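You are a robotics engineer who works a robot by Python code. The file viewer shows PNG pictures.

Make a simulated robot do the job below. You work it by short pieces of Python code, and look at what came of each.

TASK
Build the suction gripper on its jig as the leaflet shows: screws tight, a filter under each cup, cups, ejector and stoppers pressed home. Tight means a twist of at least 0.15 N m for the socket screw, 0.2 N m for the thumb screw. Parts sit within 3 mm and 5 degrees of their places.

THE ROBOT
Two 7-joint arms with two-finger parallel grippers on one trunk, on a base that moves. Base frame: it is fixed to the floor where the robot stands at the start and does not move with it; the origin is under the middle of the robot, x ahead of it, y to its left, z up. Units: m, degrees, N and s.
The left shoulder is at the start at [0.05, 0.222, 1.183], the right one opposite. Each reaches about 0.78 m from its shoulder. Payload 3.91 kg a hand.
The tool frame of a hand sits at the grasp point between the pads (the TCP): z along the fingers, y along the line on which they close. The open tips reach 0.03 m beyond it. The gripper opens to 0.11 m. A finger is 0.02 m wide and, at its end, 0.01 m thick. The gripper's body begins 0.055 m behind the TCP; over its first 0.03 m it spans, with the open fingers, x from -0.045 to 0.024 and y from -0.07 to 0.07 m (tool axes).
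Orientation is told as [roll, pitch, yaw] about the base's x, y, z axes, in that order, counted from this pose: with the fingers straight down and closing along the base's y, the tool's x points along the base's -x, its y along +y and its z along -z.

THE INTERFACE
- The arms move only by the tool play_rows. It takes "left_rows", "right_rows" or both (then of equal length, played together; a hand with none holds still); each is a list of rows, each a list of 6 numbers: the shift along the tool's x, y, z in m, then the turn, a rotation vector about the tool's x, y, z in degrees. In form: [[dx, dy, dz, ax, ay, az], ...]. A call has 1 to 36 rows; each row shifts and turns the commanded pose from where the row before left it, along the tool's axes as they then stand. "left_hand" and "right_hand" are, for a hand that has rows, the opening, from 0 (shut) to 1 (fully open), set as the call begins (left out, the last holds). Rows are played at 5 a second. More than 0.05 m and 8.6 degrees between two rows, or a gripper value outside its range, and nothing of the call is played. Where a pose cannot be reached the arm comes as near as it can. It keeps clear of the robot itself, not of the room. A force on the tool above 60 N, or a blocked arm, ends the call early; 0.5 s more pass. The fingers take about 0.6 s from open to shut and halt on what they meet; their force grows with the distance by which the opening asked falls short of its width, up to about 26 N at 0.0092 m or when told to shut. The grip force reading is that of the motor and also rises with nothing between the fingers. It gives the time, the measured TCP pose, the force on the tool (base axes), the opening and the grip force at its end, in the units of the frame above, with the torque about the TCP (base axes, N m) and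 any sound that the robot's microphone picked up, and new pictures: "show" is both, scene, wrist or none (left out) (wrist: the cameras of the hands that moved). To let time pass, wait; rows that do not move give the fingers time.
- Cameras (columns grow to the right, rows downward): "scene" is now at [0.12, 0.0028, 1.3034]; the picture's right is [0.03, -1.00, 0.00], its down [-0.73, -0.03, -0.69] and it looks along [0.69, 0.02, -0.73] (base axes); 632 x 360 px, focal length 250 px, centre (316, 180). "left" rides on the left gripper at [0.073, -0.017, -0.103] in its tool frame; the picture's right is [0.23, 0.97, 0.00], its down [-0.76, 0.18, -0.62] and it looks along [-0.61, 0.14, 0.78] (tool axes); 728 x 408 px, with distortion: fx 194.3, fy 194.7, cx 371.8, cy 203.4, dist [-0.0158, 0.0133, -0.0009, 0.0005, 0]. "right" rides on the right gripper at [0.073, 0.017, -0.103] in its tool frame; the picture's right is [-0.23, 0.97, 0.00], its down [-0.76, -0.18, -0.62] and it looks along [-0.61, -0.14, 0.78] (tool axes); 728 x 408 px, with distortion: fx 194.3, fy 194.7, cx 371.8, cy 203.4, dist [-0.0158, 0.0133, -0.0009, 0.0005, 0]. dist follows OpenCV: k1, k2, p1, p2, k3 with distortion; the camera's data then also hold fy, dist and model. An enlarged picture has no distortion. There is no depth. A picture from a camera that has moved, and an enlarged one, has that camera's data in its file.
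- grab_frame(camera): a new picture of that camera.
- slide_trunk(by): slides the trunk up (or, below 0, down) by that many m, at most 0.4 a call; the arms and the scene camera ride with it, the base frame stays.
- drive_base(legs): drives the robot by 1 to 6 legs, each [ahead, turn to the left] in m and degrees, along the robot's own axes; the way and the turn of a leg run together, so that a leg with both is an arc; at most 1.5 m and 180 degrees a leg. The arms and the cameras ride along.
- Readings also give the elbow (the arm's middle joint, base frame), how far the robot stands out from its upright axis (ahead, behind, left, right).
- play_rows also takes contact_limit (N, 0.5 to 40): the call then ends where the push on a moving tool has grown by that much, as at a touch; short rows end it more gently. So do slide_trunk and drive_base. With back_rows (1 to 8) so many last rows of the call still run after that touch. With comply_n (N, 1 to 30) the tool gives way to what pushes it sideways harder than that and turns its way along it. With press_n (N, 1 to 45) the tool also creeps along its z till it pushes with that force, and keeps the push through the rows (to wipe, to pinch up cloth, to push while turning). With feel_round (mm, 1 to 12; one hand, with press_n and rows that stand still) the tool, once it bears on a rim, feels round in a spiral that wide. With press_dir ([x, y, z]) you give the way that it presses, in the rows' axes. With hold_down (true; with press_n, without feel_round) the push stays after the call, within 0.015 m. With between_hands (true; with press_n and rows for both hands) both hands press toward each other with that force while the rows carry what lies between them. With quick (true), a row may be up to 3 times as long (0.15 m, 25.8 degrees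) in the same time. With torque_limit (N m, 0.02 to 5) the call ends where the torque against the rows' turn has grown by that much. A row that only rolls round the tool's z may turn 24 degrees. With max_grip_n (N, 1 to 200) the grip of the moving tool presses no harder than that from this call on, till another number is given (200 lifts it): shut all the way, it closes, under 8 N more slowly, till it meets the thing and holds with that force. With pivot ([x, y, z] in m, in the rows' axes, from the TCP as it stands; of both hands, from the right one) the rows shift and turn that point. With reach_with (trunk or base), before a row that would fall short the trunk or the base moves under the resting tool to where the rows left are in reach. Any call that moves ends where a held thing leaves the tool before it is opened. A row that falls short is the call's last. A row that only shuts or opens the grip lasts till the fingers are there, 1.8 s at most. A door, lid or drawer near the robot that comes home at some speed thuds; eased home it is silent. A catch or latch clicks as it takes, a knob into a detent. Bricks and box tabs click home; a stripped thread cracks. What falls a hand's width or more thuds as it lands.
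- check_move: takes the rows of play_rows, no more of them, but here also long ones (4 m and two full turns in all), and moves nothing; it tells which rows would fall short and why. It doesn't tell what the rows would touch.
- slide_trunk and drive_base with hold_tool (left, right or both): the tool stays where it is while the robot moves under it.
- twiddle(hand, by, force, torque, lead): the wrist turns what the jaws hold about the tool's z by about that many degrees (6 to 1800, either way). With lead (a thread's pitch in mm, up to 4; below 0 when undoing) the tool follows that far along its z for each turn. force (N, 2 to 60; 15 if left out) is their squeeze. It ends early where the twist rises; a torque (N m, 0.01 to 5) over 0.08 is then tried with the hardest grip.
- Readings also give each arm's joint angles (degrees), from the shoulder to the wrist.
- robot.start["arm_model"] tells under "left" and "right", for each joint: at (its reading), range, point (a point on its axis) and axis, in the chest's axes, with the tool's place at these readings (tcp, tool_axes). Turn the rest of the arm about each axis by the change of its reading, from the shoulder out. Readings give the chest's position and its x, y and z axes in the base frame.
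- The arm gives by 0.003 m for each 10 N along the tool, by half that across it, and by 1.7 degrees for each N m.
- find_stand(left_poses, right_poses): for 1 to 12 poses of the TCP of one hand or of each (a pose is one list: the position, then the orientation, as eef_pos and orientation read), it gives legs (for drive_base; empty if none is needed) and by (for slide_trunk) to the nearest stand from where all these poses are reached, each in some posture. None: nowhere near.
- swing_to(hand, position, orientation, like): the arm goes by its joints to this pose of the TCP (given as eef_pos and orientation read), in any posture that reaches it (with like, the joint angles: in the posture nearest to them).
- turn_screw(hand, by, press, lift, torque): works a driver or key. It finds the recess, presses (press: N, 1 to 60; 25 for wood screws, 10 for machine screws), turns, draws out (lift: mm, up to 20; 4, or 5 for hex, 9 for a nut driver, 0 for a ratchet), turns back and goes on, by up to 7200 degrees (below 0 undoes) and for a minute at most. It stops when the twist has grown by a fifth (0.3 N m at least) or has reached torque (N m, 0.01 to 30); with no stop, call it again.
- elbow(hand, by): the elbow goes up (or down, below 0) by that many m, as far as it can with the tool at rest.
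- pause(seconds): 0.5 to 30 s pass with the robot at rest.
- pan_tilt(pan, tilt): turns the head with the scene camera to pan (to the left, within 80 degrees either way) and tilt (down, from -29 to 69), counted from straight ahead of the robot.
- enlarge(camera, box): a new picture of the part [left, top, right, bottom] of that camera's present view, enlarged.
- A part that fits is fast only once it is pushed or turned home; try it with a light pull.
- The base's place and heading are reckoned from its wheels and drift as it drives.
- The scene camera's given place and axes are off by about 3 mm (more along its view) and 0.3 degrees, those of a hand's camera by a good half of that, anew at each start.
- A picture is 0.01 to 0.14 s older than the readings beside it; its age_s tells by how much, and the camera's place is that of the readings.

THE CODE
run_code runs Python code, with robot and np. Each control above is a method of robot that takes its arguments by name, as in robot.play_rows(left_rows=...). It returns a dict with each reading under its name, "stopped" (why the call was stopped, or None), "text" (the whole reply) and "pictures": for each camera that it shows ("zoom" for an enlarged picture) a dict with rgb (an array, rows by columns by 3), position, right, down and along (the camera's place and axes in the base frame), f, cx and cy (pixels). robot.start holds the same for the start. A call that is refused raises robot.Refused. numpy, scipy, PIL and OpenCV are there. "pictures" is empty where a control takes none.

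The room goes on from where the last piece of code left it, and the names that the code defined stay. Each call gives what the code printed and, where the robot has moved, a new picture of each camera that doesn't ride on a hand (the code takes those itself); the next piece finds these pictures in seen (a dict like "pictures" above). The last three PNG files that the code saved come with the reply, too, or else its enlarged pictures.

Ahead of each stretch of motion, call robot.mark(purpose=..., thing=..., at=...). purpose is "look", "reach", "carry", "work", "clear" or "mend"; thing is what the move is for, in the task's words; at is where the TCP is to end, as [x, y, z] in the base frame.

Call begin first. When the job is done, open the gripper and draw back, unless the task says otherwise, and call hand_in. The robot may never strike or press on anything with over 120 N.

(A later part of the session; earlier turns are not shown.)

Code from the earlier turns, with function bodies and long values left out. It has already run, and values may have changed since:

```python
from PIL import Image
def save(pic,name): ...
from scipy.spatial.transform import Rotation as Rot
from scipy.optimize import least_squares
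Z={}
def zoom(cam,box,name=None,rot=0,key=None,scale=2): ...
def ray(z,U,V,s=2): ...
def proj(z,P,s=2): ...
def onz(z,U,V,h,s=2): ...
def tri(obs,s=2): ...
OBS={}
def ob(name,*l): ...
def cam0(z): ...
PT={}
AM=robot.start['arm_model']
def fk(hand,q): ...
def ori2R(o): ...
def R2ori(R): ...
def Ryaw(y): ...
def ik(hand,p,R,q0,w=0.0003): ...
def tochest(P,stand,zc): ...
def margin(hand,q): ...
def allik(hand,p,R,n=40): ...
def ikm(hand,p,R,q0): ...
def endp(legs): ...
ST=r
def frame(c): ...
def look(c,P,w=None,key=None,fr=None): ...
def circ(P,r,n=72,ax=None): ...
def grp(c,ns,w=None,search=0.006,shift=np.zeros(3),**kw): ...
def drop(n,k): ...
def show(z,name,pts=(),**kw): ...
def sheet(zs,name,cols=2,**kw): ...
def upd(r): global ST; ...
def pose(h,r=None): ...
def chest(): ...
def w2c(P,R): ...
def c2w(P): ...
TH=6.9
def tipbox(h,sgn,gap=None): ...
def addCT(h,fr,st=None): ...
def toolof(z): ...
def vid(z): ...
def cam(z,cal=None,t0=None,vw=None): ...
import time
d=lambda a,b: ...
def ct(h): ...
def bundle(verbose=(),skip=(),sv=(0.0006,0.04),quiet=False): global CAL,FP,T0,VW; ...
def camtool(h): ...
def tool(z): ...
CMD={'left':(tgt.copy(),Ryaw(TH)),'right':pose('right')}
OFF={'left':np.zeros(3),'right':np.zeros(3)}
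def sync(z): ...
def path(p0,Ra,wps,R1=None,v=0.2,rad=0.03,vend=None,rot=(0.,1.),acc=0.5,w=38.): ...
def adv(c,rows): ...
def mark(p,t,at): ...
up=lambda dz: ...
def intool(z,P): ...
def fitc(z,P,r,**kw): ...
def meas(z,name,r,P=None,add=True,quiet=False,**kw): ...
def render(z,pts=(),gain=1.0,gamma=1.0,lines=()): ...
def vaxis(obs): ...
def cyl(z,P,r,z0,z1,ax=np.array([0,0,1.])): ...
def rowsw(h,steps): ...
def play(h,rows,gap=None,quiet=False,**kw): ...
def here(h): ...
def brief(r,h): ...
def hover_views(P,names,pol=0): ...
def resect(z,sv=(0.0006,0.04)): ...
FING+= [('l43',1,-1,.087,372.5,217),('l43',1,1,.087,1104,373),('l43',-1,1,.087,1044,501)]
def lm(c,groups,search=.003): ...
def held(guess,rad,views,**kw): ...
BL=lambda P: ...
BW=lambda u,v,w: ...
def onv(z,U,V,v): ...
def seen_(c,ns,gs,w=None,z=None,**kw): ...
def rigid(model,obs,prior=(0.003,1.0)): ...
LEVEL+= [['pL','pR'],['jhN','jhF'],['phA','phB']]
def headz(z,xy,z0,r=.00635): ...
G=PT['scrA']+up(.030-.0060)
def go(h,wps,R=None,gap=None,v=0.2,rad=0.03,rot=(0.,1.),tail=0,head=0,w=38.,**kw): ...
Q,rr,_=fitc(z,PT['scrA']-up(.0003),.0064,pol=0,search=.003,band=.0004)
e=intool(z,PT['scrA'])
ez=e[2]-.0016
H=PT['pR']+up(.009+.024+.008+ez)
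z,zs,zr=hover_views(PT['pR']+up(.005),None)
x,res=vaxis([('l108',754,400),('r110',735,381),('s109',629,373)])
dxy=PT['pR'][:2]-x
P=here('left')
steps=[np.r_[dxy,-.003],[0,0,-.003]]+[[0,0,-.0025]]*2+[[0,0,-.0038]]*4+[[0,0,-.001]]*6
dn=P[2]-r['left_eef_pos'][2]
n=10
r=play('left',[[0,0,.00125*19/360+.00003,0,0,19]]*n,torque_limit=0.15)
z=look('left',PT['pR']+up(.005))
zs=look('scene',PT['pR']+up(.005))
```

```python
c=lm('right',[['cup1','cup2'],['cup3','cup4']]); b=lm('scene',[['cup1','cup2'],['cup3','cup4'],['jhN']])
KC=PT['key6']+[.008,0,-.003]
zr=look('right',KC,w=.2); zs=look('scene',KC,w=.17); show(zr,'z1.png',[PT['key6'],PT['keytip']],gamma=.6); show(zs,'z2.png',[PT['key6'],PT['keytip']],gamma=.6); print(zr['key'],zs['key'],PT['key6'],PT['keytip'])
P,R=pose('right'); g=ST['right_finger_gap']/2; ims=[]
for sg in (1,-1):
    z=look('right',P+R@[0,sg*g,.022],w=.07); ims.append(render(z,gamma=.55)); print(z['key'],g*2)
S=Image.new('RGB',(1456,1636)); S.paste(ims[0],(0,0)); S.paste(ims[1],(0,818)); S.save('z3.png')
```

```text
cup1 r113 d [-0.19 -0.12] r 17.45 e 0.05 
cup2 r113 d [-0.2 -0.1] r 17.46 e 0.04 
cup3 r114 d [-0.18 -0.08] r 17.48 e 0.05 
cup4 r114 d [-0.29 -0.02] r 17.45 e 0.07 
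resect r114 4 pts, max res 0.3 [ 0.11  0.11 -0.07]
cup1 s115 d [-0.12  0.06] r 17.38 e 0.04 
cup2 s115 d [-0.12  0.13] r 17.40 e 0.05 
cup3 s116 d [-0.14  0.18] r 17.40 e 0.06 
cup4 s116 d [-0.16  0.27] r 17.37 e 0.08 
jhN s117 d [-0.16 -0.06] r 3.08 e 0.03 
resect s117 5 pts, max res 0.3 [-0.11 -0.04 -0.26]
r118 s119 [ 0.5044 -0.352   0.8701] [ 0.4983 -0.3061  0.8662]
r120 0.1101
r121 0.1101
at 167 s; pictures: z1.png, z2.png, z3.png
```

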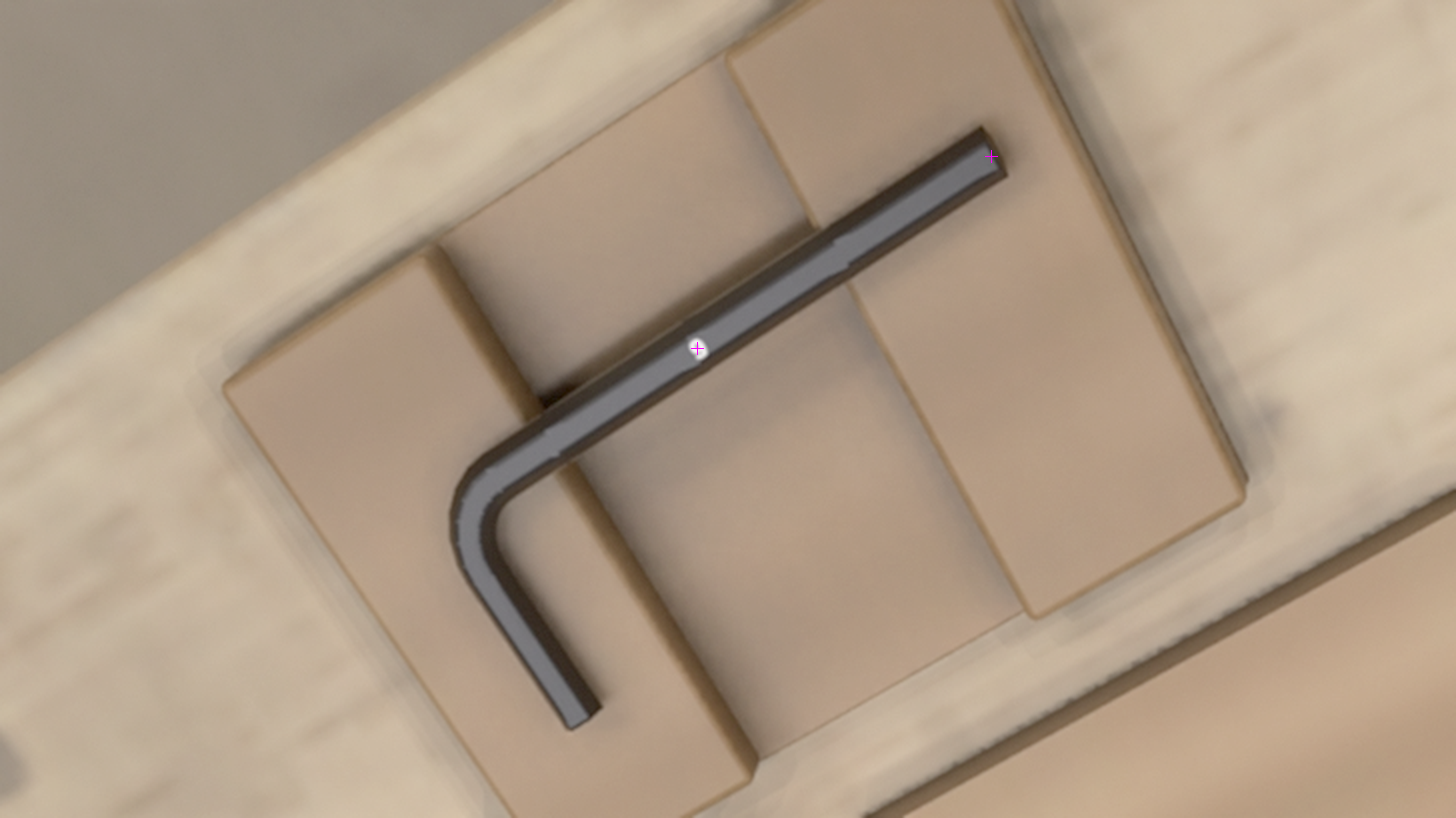

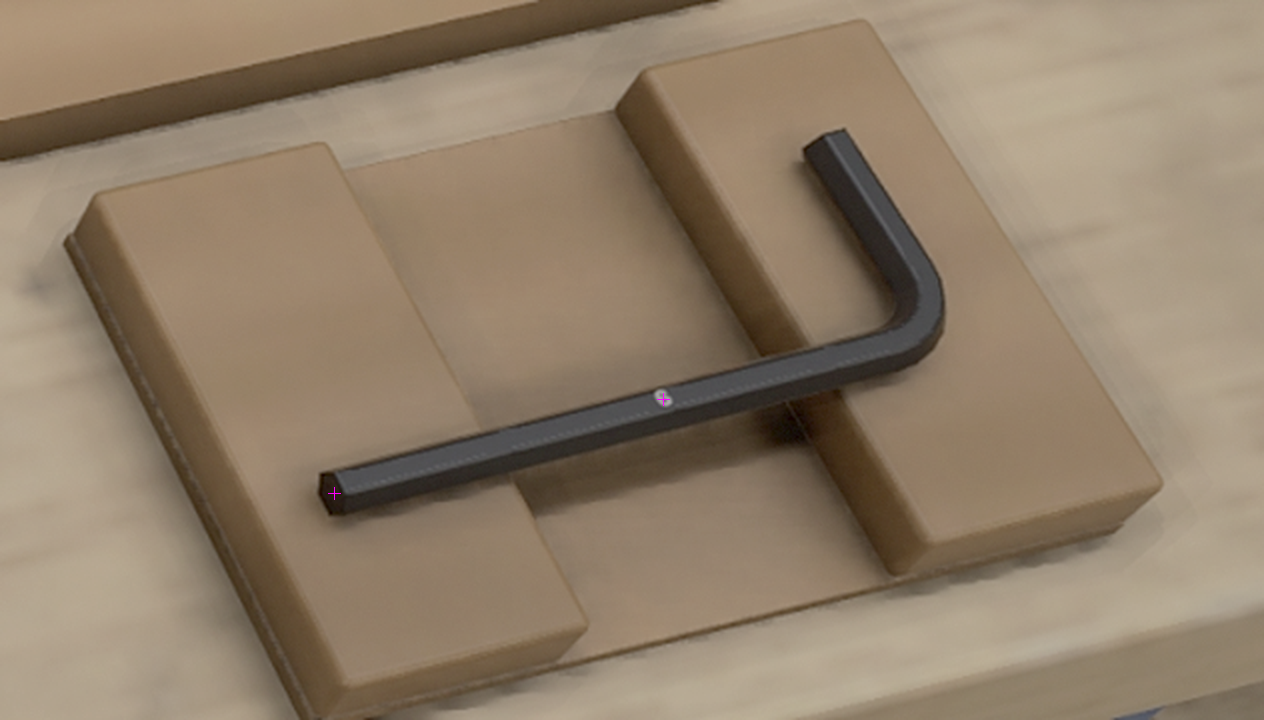

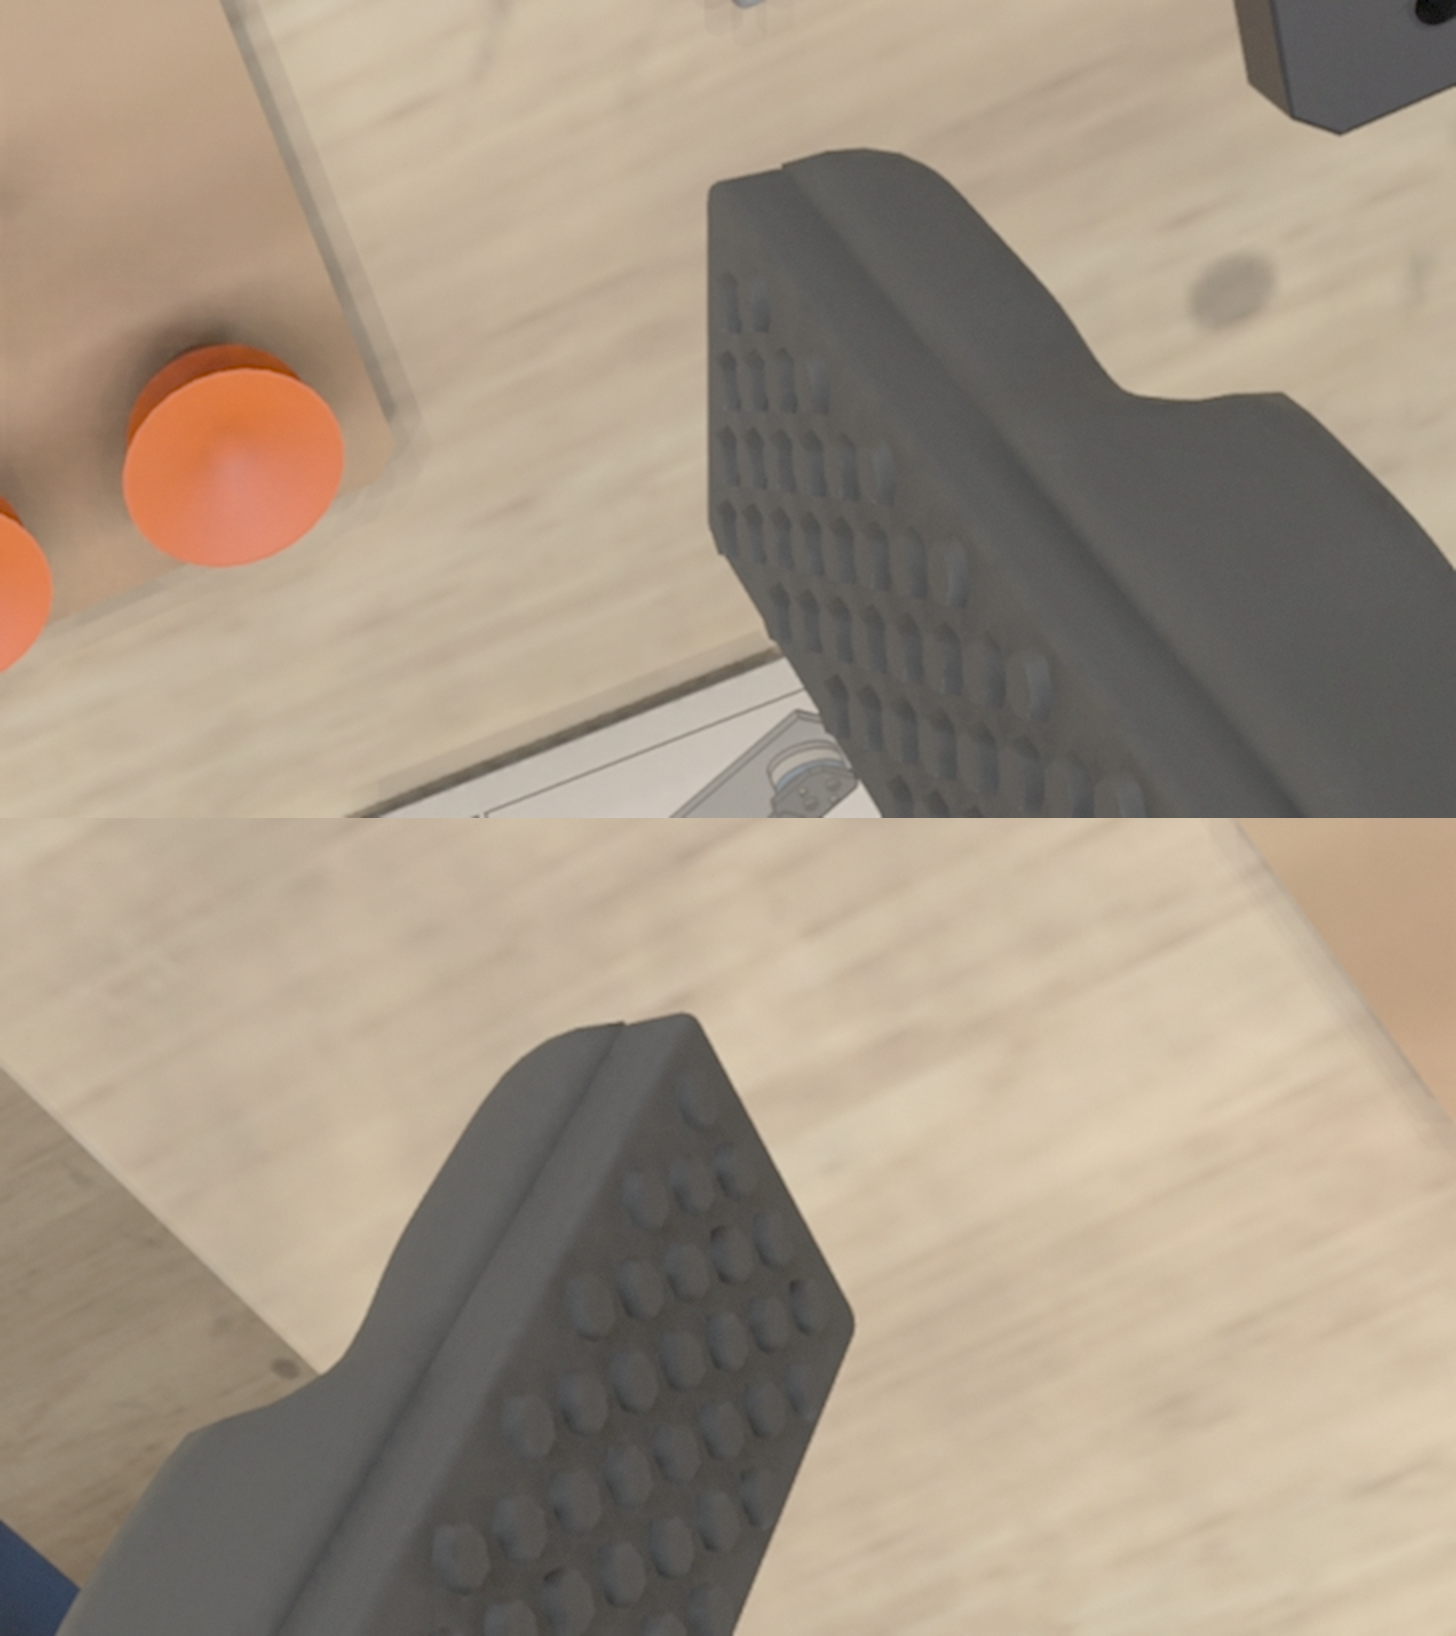

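```python
FING+=[('r120',1,1,.1101,708,185),('r120',-1,1,.1101,708,529),('r121',1,-1,.1101,692,193),('r121',-1,-1,.1101,858,506)]
ob('key6',('r118',698,349),('s119',663,397)); ob('kT',('r118',991,158),('s119',339,477),('r0_k',949,335)); ob('kS',('r118',578,722),('s119',836,132))
LEVEL+=[['key6','kT','kS']]; OBS.pop('keytip')
bundle(['key6','kT','kS','pL','pR','jhN','jhF','cup1','cup4'])
kd=PT['kT']-PT['key6']; kd[2]=0; kd/=np.linalg.norm(kd); kv=np.array([kd[1],-kd[0],0]); print('key dir yaw',np.degrees(np.arctan2(kv[1],kv[0])))
KL=lambda P:(np.array([(P-PT['kT'])@kd,(P-PT['kT'])@kv,(P-PT['kT'])[2]])*1000).round(1)
z=Z['r118']; h=PT['key6'][2]
print('6',KL(PT['key6']),'short end',KL(PT['kS']),'long mid',KL(onz(z,560,436,h)),'short mid',KL(onz(z,490,592,h)))
print('gap edges',[KL(onz(z,*p,h-.0062)).tolist() for p in [(725,62),(1035,617),(430,254),(752,778)]])
```

```text
scene [ 1.65 -0.83 -2.08] [-0.237 -0.133  0.101] sd [0.38 0.46 0.49]
left [-0.05  1.12 -2.47] [-0.144 -0.11   0.034] sd [0.12 0.24 0.37]
right [-0.36 -1.03 -3.06] [ 0.019 -0.021  0.096] sd [0.14 0.24 0.36]
FP [ 9.74 30.09  0.85] fing rms 0.09 view rms 0.43 0.018
rms mm 0.152 []
key6 [ 0.5036 -0.3522  0.8703] [0.4 0.3 0.6]
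kT [ 0.4974 -0.3056  0.8702] [0.4 0.3 0.6]
kS [ 0.5412 -0.3917  0.8703] [0.4 0.4 0.6]
pL [0.5676 0.1062 0.9101] [0.2 0.3 0.5]
pR [0.5717 0.0735 0.9101] [0.2 0.2 0.5]
jhN [ 0.5466 -0.1037  0.965 ] [0.3 0.2 0.5]
jhF [ 0.638  -0.0928  0.9651] [0.4 0.2 0.5]
cup1 [ 0.6898 -0.2379  0.891 ] [0.3 0.2 0.5]
cup4 [ 0.7077 -0.3868  0.891 ] [0.4 0.3 0.5]
key dir yaw 7.597177296975867
6 [-47.1  -0.    0. ] short end [-91.1  32.1   0. ] long mid [-70.   -0.2   0. ] short mid [-91.2  11.5   0. ]
gap edges [[-25.7, -25.4, -6.2], [-26.1, 52.8, -6.2], [-73.5, -26.2, -6.2], [-75.4, 52.1, -6.2]]
at 167 s; pictures: none, as the robot has not moved
```

```python
YK=7.6-90
GK=PT['kT']-kd*.042+up(-.003+.022)   # TCP at the pick; key axis 22 mm past the TCP
def hand_pair(K,az,tilt):
    a=np.radians(az); t=np.radians(tilt); hz=np.array([np.cos(a),np.sin(a),0])
    zA=hz*np.cos(t)-up(np.sin(t)); d=-hz*np.sin(t)-up(np.cos(t))
    RA=np.stack([d,np.cross(zA,d),zA],1); RB=np.stack([np.cross(zA,d),zA,d],1)
    return (K-zA*.022,RA),(K-d*.045,RB)
def track(h,q,poses,n=8):
    rg=np.array(AM[h]['range']); mid=rg.mean(1); half=(rg[:,1]-rg[:,0])/2; worst=99; big=0; low=9; err=0
    for (p0,Ra),(p1,Rb) in zip(poses[:-1],poses[1:]):
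        rv=Rot.from_matrix(Ra.T@Rb).as_rotvec()
        for s in np.linspace(0,1,n+1)[1:]:
            p,R=w2c(p0+(p1-p0)*s,Ra@Rot.from_rotvec(rv*s).as_matrix()); qp=q
            def f(q):
                P,Q,_=fk(h,q); return np.concatenate([(P-p)*100,Rot.from_matrix(Q@R.T).as_rotvec()*20,0.03*((q-mid)/half)**4,0.0006*(q-qp)])
            s_=least_squares(f,np.clip(q,rg[:,0]+.1,rg[:,1]-.1),bounds=(rg[:,0],rg[:,1]),max_nfev=12); q=s_.x
            worst=min(worst,margin(h,q).min()); big=max(big,np.abs(q-qp).max()); err=max(err,np.linalg.norm(s_.fun[:6]))
    return q,worst,big,err
qpick,*o=track('right',np.array(ST['right_joint angles']),[pose('right'),(GK+up(.06),Ryaw(YK)),(GK,Ryaw(YK))],n=4); print(qpick.round(0),o)
t=time.time()
for K in ([.50,-.02,1.07],[.54,-.03,1.10]):
  for az in (30,60,90,120):
    for tilt in (0,30):
        A,B=hand_pair(np.array(K),az,tilt)
        qa,wa,ba,ea=track('right',qpick,[(GK+up(.08),Ryaw(YK)),A],n=8)
        qb,wb,bb,eb=track('left',np.array([70,51,-78,121,77,-93,80.]),[(np.array([.57,.07,1.0]),Ryaw(7)),B],n=3)
        print(K,az,tilt,'R',qa.round(0),'m%.0f step%.0f e%.2f'%(wa,ba,ea),'L',qb.round(0),'m%.0f e%.2f'%(wb,eb))
print(time.time()-t)
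```

```text
[  73.   63.  -93.  121. -107.   78.  -45.] [np.float64(5.127638794329755), np.float64(16.99593046588234), np.float64(0.001839579103826755)]
[0.5, -0.02, 1.07] 30 0 R [ 126.  -23. -128.  144. -164.  108.  -25.] m0 step18 e3.28 L [  97.   30.  -72.  123.  107. -105.   43.] m9 e0.00
[0.5, -0.02, 1.07] 30 30 R [ 100.    9.  -99.  144. -149.   90.  -76.] m0 step13 e1.58 L [  83.   39.  -65.  111.  121. -100.   26.] m15 e0.00
[0.5, -0.02, 1.07] 60 0 R [  21.   33.  -56.  141. -159.   29. -163.] m0 step47 e5.87 L [  97.   30.  -73.  123.  107. -104.   73.] m11 e0.00
[0.5, -0.02, 1.07] 60 30 R [  80.   34.  -84.  142. -140.   53. -127.] m0 step15 e2.78 L [ 78.  48. -58. 123. 114. -89.  55.] m19 e0.00
[0.5, -0.02, 1.07] 90 0 R [  82.   42. -106.  122. -152.  -20. -137.] m0 step21 e3.26 L [  95.   30.  -70.  123.  107. -106.  104.] m9 e0.00
[0.5, -0.02, 1.07] 90 30 R [ 135.   16. -141.  126. -113.  -24. -143.] m0 step42 e1.08 L [ 82.  56. -59. 136. 105. -80.  89.] m8 e0.00
[0.5, -0.02, 1.07] 120 0 R [  82.   28. -102.   95.    0.   59.   73.] m8 step23 e0.00 L [  99.   31.  -74.  123.  108. -103.  133.] m10 e0.00
[0.5, -0.02, 1.07] 120 30 R [ 105.   25. -110.  102.  -15.   51.   93.] m13 step23 e0.00 L [ 91.  52. -65. 144.  93. -82. 131.] m0 e0.80
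[0.54, -0.03, 1.1] 30 0 R [ 141.  -23. -132.  142. -164.   97.  -14.] m0 step21 e2.60 L [ 102.   29.  -74.  112.  109. -105.   35.] m9 e0.00
[0.54, -0.03, 1.1] 30 30 R [ 110.   16. -100.  140. -142.   76.  -78.] m0 step13 e0.22 L [  88.   34.  -66.   98.  122. -104.   22.] m11 e0.00
[0.54, -0.03, 1.1] 60 0 R [  38.   37.  -60.  137. -157.   26. -149.] m0 step39 e4.43 L [ 100.   28.  -72.  112.  107. -108.   65.] m7 e0.00
[0.54, -0.03, 1.1] 60 30 R [  95.   37.  -91.  135. -128.   41. -129.] m0 step15 e1.00 L [ 85.  44. -61. 112. 117. -93.  51.] m19 e0.00
[0.54, -0.03, 1.1] 90 0 R [  91.   40. -110.  115. -150.  -27. -131.] m0 step21 e2.05 L [ 100.   28.  -72.  112.  107. -107.   95.] m7 e0.00
[0.54, -0.03, 1.1] 90 30 R [ 120.   32. -120.  128.  -90.    3. -172.] m0 step32 e4.29 L [ 85.  50. -59. 125. 107. -84.  85.] m18 e0.00
[0.54, -0.03, 1.1] 120 0 R [  90.   25. -107.   87.    8.   67.   72.] m6 step23 e0.00 L [  99.   28.  -71.  112.  107. -108.  126.] m7 e0.00
[0.54, -0.03, 1.1] 120 30 R [ 108.   22. -111.   92.  -10.   60.   91.] m12 step23 e0.00 L [ 93.  50. -64. 136.  94. -83. 126.] m8 e0.00
18.438817977905273
at 167 s; pictures: none, as the robot has not moved
```

```python
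fs=frame('scene'); print('leaflet foot',onz(fs,308,80,.85,1),onz(fs,468,57,.85,1))
for K in ([.55,-.04,1.06],):
  for az in (110,120,130):
    for tilt in (15,25):
        A,B=hand_pair(np.array(K),az,tilt)
        qa,wa,ba,ea=track('right',qpick,[(GK+up(.08),Ryaw(YK)),A],n=10)
        qb,wb,bb,eb=track('left',np.array([70,51,-78,121,77,-93,80.]),[(np.array([.57,.07,1.0]),Ryaw(7)),B],n=3)
        print(K,az,tilt,'R',qa.round(0),'m%.0f step%.0f e%.2f'%(wa,ba,ea),'L',qb.round(0),'m%.0f e%.2f'%(wb,eb),'wristR',c2w(fk('right',qa)[2][5]).round(2),'angle',np.degrees(Rot.from_matrix(Ryaw(YK).T@A[1]).magnitude()).round())
```

```text
leaflet foot [ 0.8068 -0.1198  0.85  ] [ 0.836  -0.5567  0.85  ]
[0.55, -0.04, 1.06] 110 15 R [  92.   31. -107.   96.   -6.   51.   81.] m12 step20 e0.00 L [ 89.  38. -68. 123.  95. -95. 114.] m15 e0.00 wristR [ 0.62 -0.23  1.11] angle 170.0
[0.55, -0.04, 1.06] 110 25 R [ 101.   29. -111.   98.  -11.   48.   89.] m15 step19 e0.00 L [ 85.  46. -66. 130.  92. -85. 112.] m14 e0.00 wristR [ 0.62 -0.22  1.15] angle 170.0
[0.55, -0.04, 1.06] 120 15 R [  92.   25. -106.   86.   -7.   64.   80.] m12 step20 e0.00 L [ 94.  38. -72. 125.  95. -92. 125.] m18 e0.00 wristR [ 0.65 -0.22  1.11] angle 162.0
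[0.55, -0.04, 1.06] 120 25 R [ 101.   23. -113.   89.   -8.   61.   82.] m14 step19 e0.00 L [ 87.  45. -67. 133.  88. -86. 126.] m11 e0.00 wristR [ 0.65 -0.21  1.15] angle 161.0
[0.55, -0.04, 1.06] 130 15 R [  96.   16. -114.   75.    0.   77.   72.] m11 step20 e0.00 L [ 91.  36. -69. 126.  92. -97. 137.] m16 e0.00 wristR [ 0.68 -0.2   1.11] angle 154.0
[0.55, -0.04, 1.06] 130 25 R [ 101.   16. -114.   79.   -6.   73.   77.] m14 step20 e0.00 L [ 87.  42. -66. 134.  84. -91. 139.] m10 e0.00 wristR [ 0.67 -0.19  1.15] angle 153.0
at 167 s; pictures: none, as the robot has not moved
```

```python
def path(p0,Ra,wps,R1=None,v=0.2,rad=0.03,rot=(0.,1.),acc=0.5,w=38.,spin=0.,n=None):
    pts=[np.array(p0,float)]+[np.array(p,float) for p in wps]; R1=Ra if R1 is None else R1
    dense=[pts[0]]
    for i in range(1,len(pts)-1):
        a,b,c=pts[i-1:i+2]; la,lc=np.linalg.norm(b-a),np.linalg.norm(c-b); r=rad[i-1] if hasattr(rad,'__len__') else rad
        ra=min(r,la*(1 if i==1 else .5)); rc=min(r,lc*(1 if i==len(pts)-2 else .5)); A=b+(a-b)/la*ra; C=b+(c-b)/lc*rc
        dense+=list(np.linspace(dense[-1],A,30)[1:])+[(1-t)**2*A+2*t*(1-t)*b+t*t*C for t in np.linspace(0,1,20)[1:]]
    dense+=list(np.linspace(dense[-1],pts[-1],30)[1:]); dense=np.array(dense)
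    s=np.r_[0,np.cumsum(np.linalg.norm(np.diff(dense,axis=0),axis=1))]+np.arange(len(dense))*1e-10; Lg=s[-1]
    Sz=lambda u:Rot.from_rotvec([0,0,np.radians(spin)*u]).as_matrix()
    rv=Rot.from_matrix(Ra.T@R1@Sz(1).T).as_rotvec(); RR=lambda u:Ra@Rot.from_rotvec(rv*u).as_matrix()@Sz(u)
    ang=max(np.degrees(Rot.from_matrix(RR(a).T@RR(a+.01)).magnitude())*100 for a in (0,.5,.99))
    S=np.linspace(0,Lg,400); ds=S[1]-S[0]; u=np.clip((S/Lg-rot[0])/(rot[1]-rot[0]),0,1); A=ang*u
    D=np.stack([np.interp(S,s,dense[:,k]) for k in range(3)],1)
    Tn=np.gradient(D,axis=0); Tn/=np.linalg.norm(Tn,axis=1)[:,None]+1e-15; kap=np.linalg.norm(np.gradient(Tn,axis=0),axis=1)/ds
    vv=np.minimum.reduce([np.full(400,v),np.sqrt(0.35/(kap+1e-6)),w/(np.gradient(A)/ds+1e-9)]); vv[0]=min(vv[0],0.01); vv[-1]=min(vv[-1],0.01)
    for i in range(1,400): vv[i]=min(vv[i],np.sqrt(vv[i-1]**2+2*acc*ds))
    for i in range(398,-1,-1): vv[i]=min(vv[i],np.sqrt(vv[i+1]**2+2*acc*.6*ds))
    T=np.r_[0,np.cumsum(2*ds/(vv[1:]+vv[:-1]))]; n=max(n or 1,int(np.ceil(T[-1]/0.2)))
    rows=[]; p,R=pts[0],Ra
    for t in np.linspace(0,T[-1],n+1)[1:]:
        si=np.interp(t,T,S); pn=np.array([np.interp(si,S,D[:,k]) for k in range(3)]); Rn=RR(np.interp(si,S,u))
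        rows.append(np.r_[R.T@(pn-p),np.degrees(Rot.from_matrix(R.T@Rn).as_rotvec())].round(6).tolist()); p,R=pn,Rn
    return rows
def plan(h,wps,R=None,**kw):
    if isinstance(R,(int,float)): R=Ryaw(R)
    return path(CMD[h][0],CMD[h][1],[np.array(p,float)-OFF[h] for p in wps],R,**kw)
def play2(L,R,gl=None,gr=None,**kw):
    n=max(len(L),len(R)); L=L+[[0]*6]*(n-len(L)); R=R+[[0]*6]*(n-len(R)); a=dict(left_rows=L,right_rows=R)
    if gl is not None: a['left_hand']=gl/.11
    if gr is not None: a['right_hand']=gr/.11
    r=upd(robot.play_rows(**a,**kw))
    for h,rows in (('left',L),('right',R)):
        if r['stopped']: CMD[h]=pose(h); OFF[h]=np.zeros(3)
        else: CMD[h]=adv(CMD[h],rows)
        brief(r,h)
    return r
K=np.array([.55,-.04,1.06]); HA,HB=hand_pair(K,115,20); dK=HA[1][:,0]
zr=Z['r118']; CMD['right']=(tool(zr)[0],tool(zr)[1]); OFF['right']=np.zeros(3); print(CMD['right'][0],R2ori(CMD['right'][1]))
P=here('left'); WB=HB[0]-dK*.075
Lr=plan('left',[P+up(.06),WB+[.01,.03,-.02],WB],HB[1],rad=[.03,.04],rot=(.07,1.),spin=-208,w=42)
Rr_=plan('right',[GK+up(.09),GK+up(.006)],YK,rad=.06,rot=(0,.8),n=len(Lr)-4)
print(len(Lr),len(Rr_)); n=len(Lr); print(robot.check_move(left_rows=Lr,right_rows=Rr_+[[0]*6]*(n-len(Rr_)))['text'])
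mark('clear','second socket screw',P+up(.04)); play('left',[[0]*6],gap=.0185,quiet=True)
mark('reach','hex key',GK)
play2(Lr,Rr_,gr=.03)
z=look('right',PT['key6'],w=.17); show(z,'z1.png',[PT['key6'],PT['kT']],gamma=.6); print(z['key'])
```

```text
[ 0.5248 -0.2785  1.2006] [ 0.0766  0.0357 -7.7523]
27 23
every row is in reach
t 173.9 left [0.5303, -0.0018, 1.1743] [-19.9, 0.0, 24.7] F [0.5, 0.9, 0.2] T [0.0, -0.01, 0.0] gap 0.0186 grip 0.1 q [97.2, 43.4, -61.1, 125.3, 105.4, -96.2, 118.3] chest z 1.1914
   >> left joints allow a turn about the tool's z of: [290.0, -60.0] | right joints allow a turn about the tool's z of: [220.0, -130.0]
t 173.9 right [0.5027, -0.347, 0.8945] [0.1, -0.1, -82.2] F [-0.1, -0.6, -0.4] T [0.01, -0.01, 0.03] gap 0.0297 grip 0.0 q [83.7, 62.7, -105.4, 121.7, -104.1, 73.8, -43.9] chest z 1.1914
   >> left joints allow a turn about the tool's z of: [290.0, -60.0] | right joints allow a turn about the tool's z of: [220.0, -130.0]
r122
at 174 s; pictures: scene, z1.png
```

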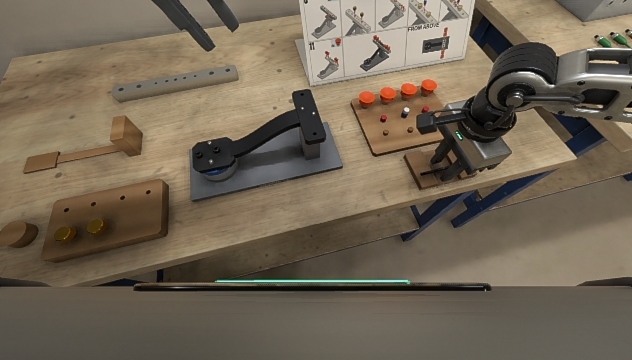

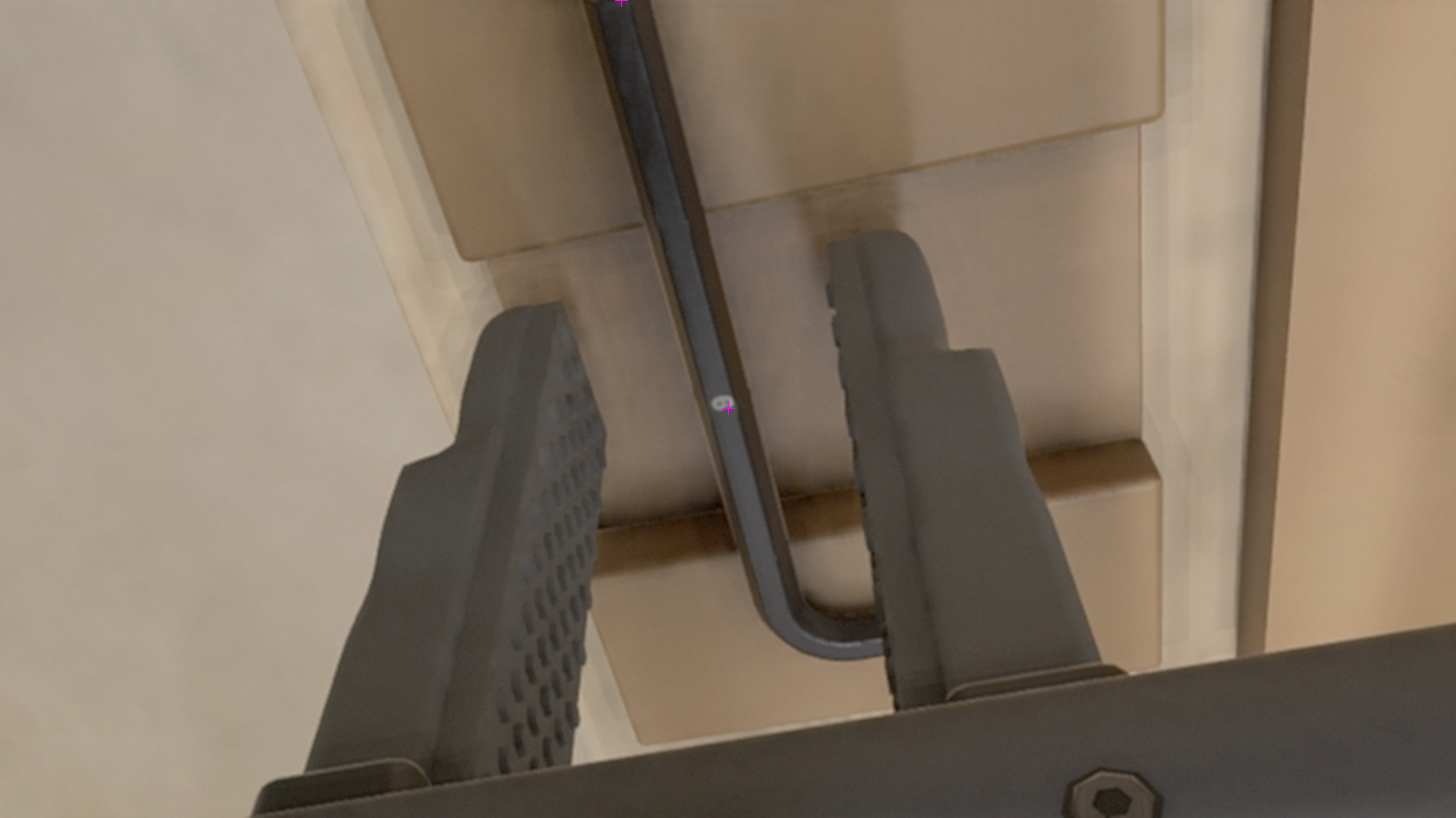

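```python
z=Z['r122']; ob('key6',('r122',722.5,403)); FING+=[('r122',1,1,.0297,828,244),('r122',1,-1,.0297,561,301)]
a=lm('right',[['cup1'],['cup2']]); sync(z)
e=intool(z,PT['kT']-kd*.042-up(.003)); print(e*1000, intool(z,PT['kT'])*1000)
mark('reach','hex key',GK)
play('right',[[float(e[0])/2,float(e[1])/2,float(e[2]-.022)/2,0,0,0]]*2,quiet=True)
play('right',[[0]*6],gap=0); PICK=(CMD['right'][0].copy(),CMD['right'][1].copy(),OFF['right'].copy())
z=look('right',PT['key6']+kd*.01,w=.2); zs=look('scene',KC,w=.17); show(z,'z1.png',[PT['key6'],PT['kT']],gamma=.6); show(zs,'z2.png',[PT['kS'],PT['kT']],gamma=.6); print(z['key'])
```

```text
cup1 r123 d [-2.52  0.19] r 16.42 e 0.08 REJECTED
cup2 r124 d [-2.07 -3.05] r 17.76 e 0.00 REJECTED
resect r124 1 pts, max res 0.2 [0.67 0.55 0.05]
tool [ 0.5025 -0.3484  0.8928] [ -0.03  -0.08 -82.2 ] off mm [-0.47 -1.21 -2.42] cmd ori [ -0.    0.  -82.4]
[ 1.1749  0.6361 25.5758] [43.1705  0.7809 22.5178]
t 175.2 right [0.5029, -0.3465, 0.8896] [0.1, -0.1, -82.2] F [0.1, 0.5, 1.3] T [-0.02, 0.02, -0.03] gap 0.0056 grip 25.7 q [83.2, 62.2, -105.6, 121.4, -104.6, 73.4, -43.6] chest z 1.1914
   >> right joints allow a turn about the tool's z of: [220.0, -130.0]
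r125
at 175 s; pictures: scene, z1.png, z2.png
```

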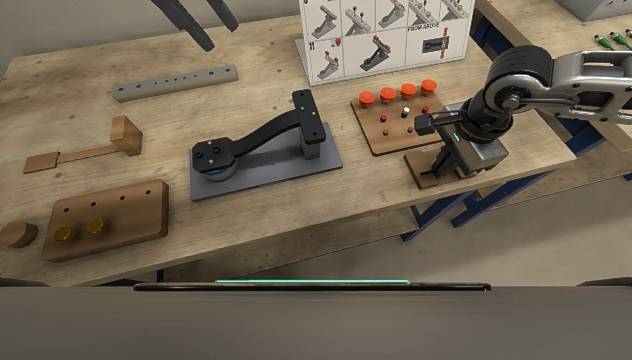

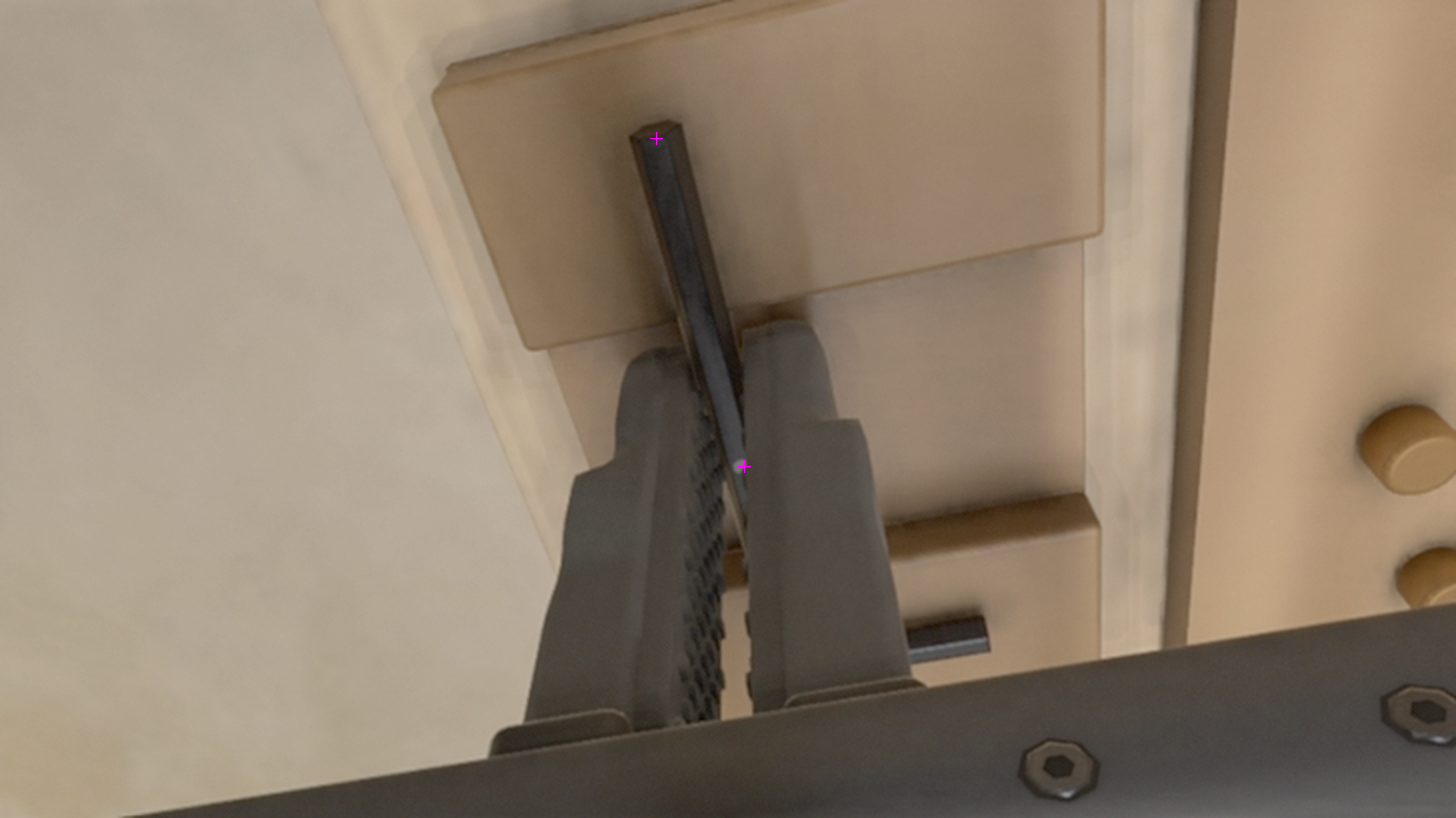

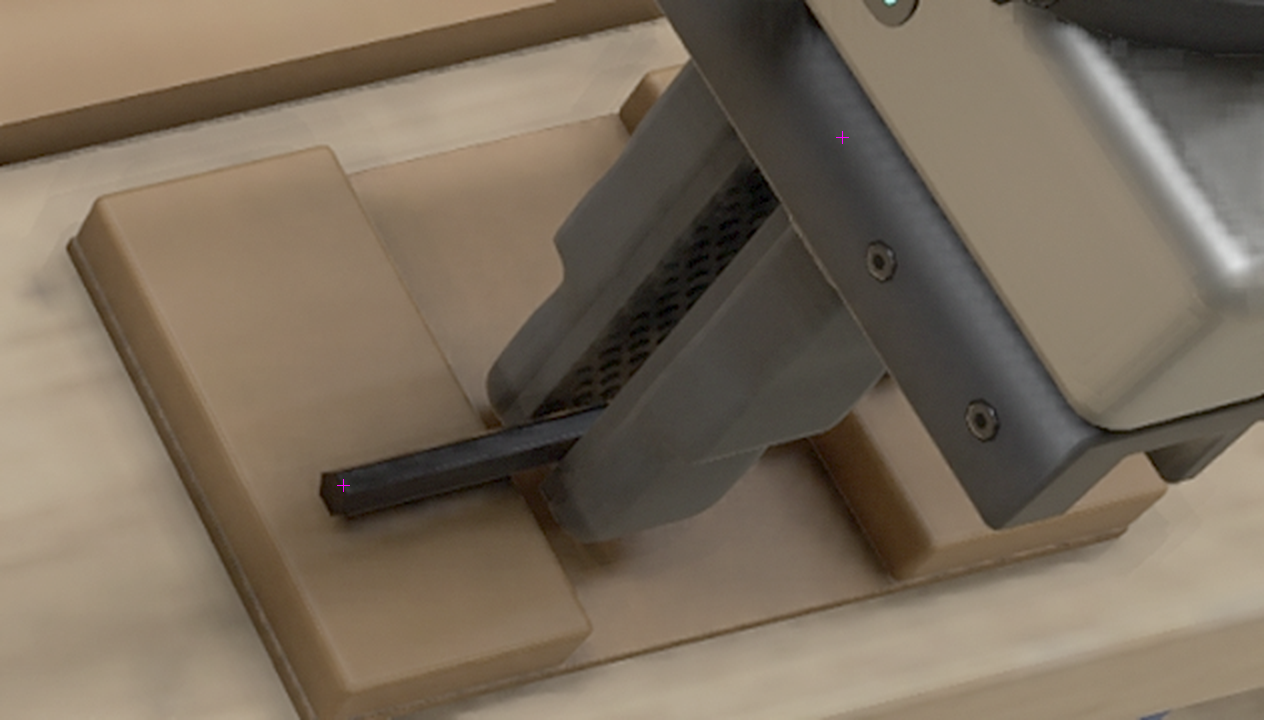

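```python
ob('kT',('r125',657,140.5)); ob('key6',('r125',741,466)); ob('kS',('r125',990,645)); resect(Z['r125']); z=Z['r125']
KA={n:intool(z,PT[n]) for n in ('kT','key6','kS')}; print({n:(v*1000).round(1) for n,v in KA.items()})
P=here('right'); rows=plan('right',[P+up(.13),HA[0]+[0,-.07,0],HA[0]],HA[1],rad=[.08,.05],rot=(.08,.93),w=40)
c=CMD['right']; lo=[]
for row in rows:
    c=adv(c,[row]); pts=np.array([c[0]+c[1]@v for v in ([.1,.017,-.1],[.073,.017,-.075],[.045,0,.025],[0,.1,-.07],[0,-.1,-.07],[0,0,-.22])]); lo.append([pts[:,2].min(),pts[:,0].max(),pts[pts[:,2].argmin(),1]])
print(len(rows),np.array(lo).round(3).tolist()); chk=robot.check_move(right_rows=rows)['text']; print(chk)
assert 'every row is in reach' in chk
mark('carry','hex key',HA[0]); play('right',rows)
zl=look('left',K-dK*.03,w=.16); zs=look('scene',K-dK*.01,w=.24); zr=look('right',K-dK*.01,w=.22)
show(zl,'z1.png',gamma=.6); show(zs,'z2.png',gamma=.6); show(zr,'z3.png',gamma=.6); print(zl['key'],zs['key'],zr['key'])
```

```text
resect r125 3 pts, max res 2.1 [ 0.15  0.08 -0.58]
{'kT': array([40.6,  0.3, 20.4]), 'key6': array([-6.5,  0.1, 20.4]), 'kS': array([-50.6,  32. ,  20.5])}
25 [[0.878, 0.603, -0.301], [0.9, 0.603, -0.301], [0.916, 0.609, -0.301], [0.931, 0.613, -0.301], [0.946, 0.616, -0.299], [0.961, 0.618, -0.295], [0.973, 0.618, -0.288], [0.984, 0.617, -0.279], [0.992, 0.632, -0.268], [0.997, 0.645, -0.255], [1.0, 0.657, -0.243], [1.002, 0.669, -0.23], [1.003, 0.679, -0.217], [1.005, 0.687, -0.204], [1.007, 0.692, -0.191], [1.009, 0.695, -0.177], [1.011, 0.695, -0.164], [1.013, 0.694, -0.151], [1.015, 0.689, -0.137], [1.014, 0.681, -0.232], [1.012, 0.672, -0.226], [1.01, 0.676, -0.218], [1.01, 0.678, -0.208], [1.01, 0.678, -0.189], [1.01, 0.678, -0.181]]
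every row is in reach
t 180.7 right [0.5585, -0.0581, 1.0682] [-0.4, -70.4, 115.5] F [1.0, -0.2, -1.4] T [-0.02, 0.01, -0.02] gap 0.0056 grip 26.0 q [94.3, 28.1, -104.5, 92.5, -11.9, 56.8, 87.3] chest z 1.1794
   >> right joints allow a turn about the tool's z of: [120.0, -290.0]
l127 s128 r129
at 181 s; pictures: scene, z1.png, z2.png, z3.png
```

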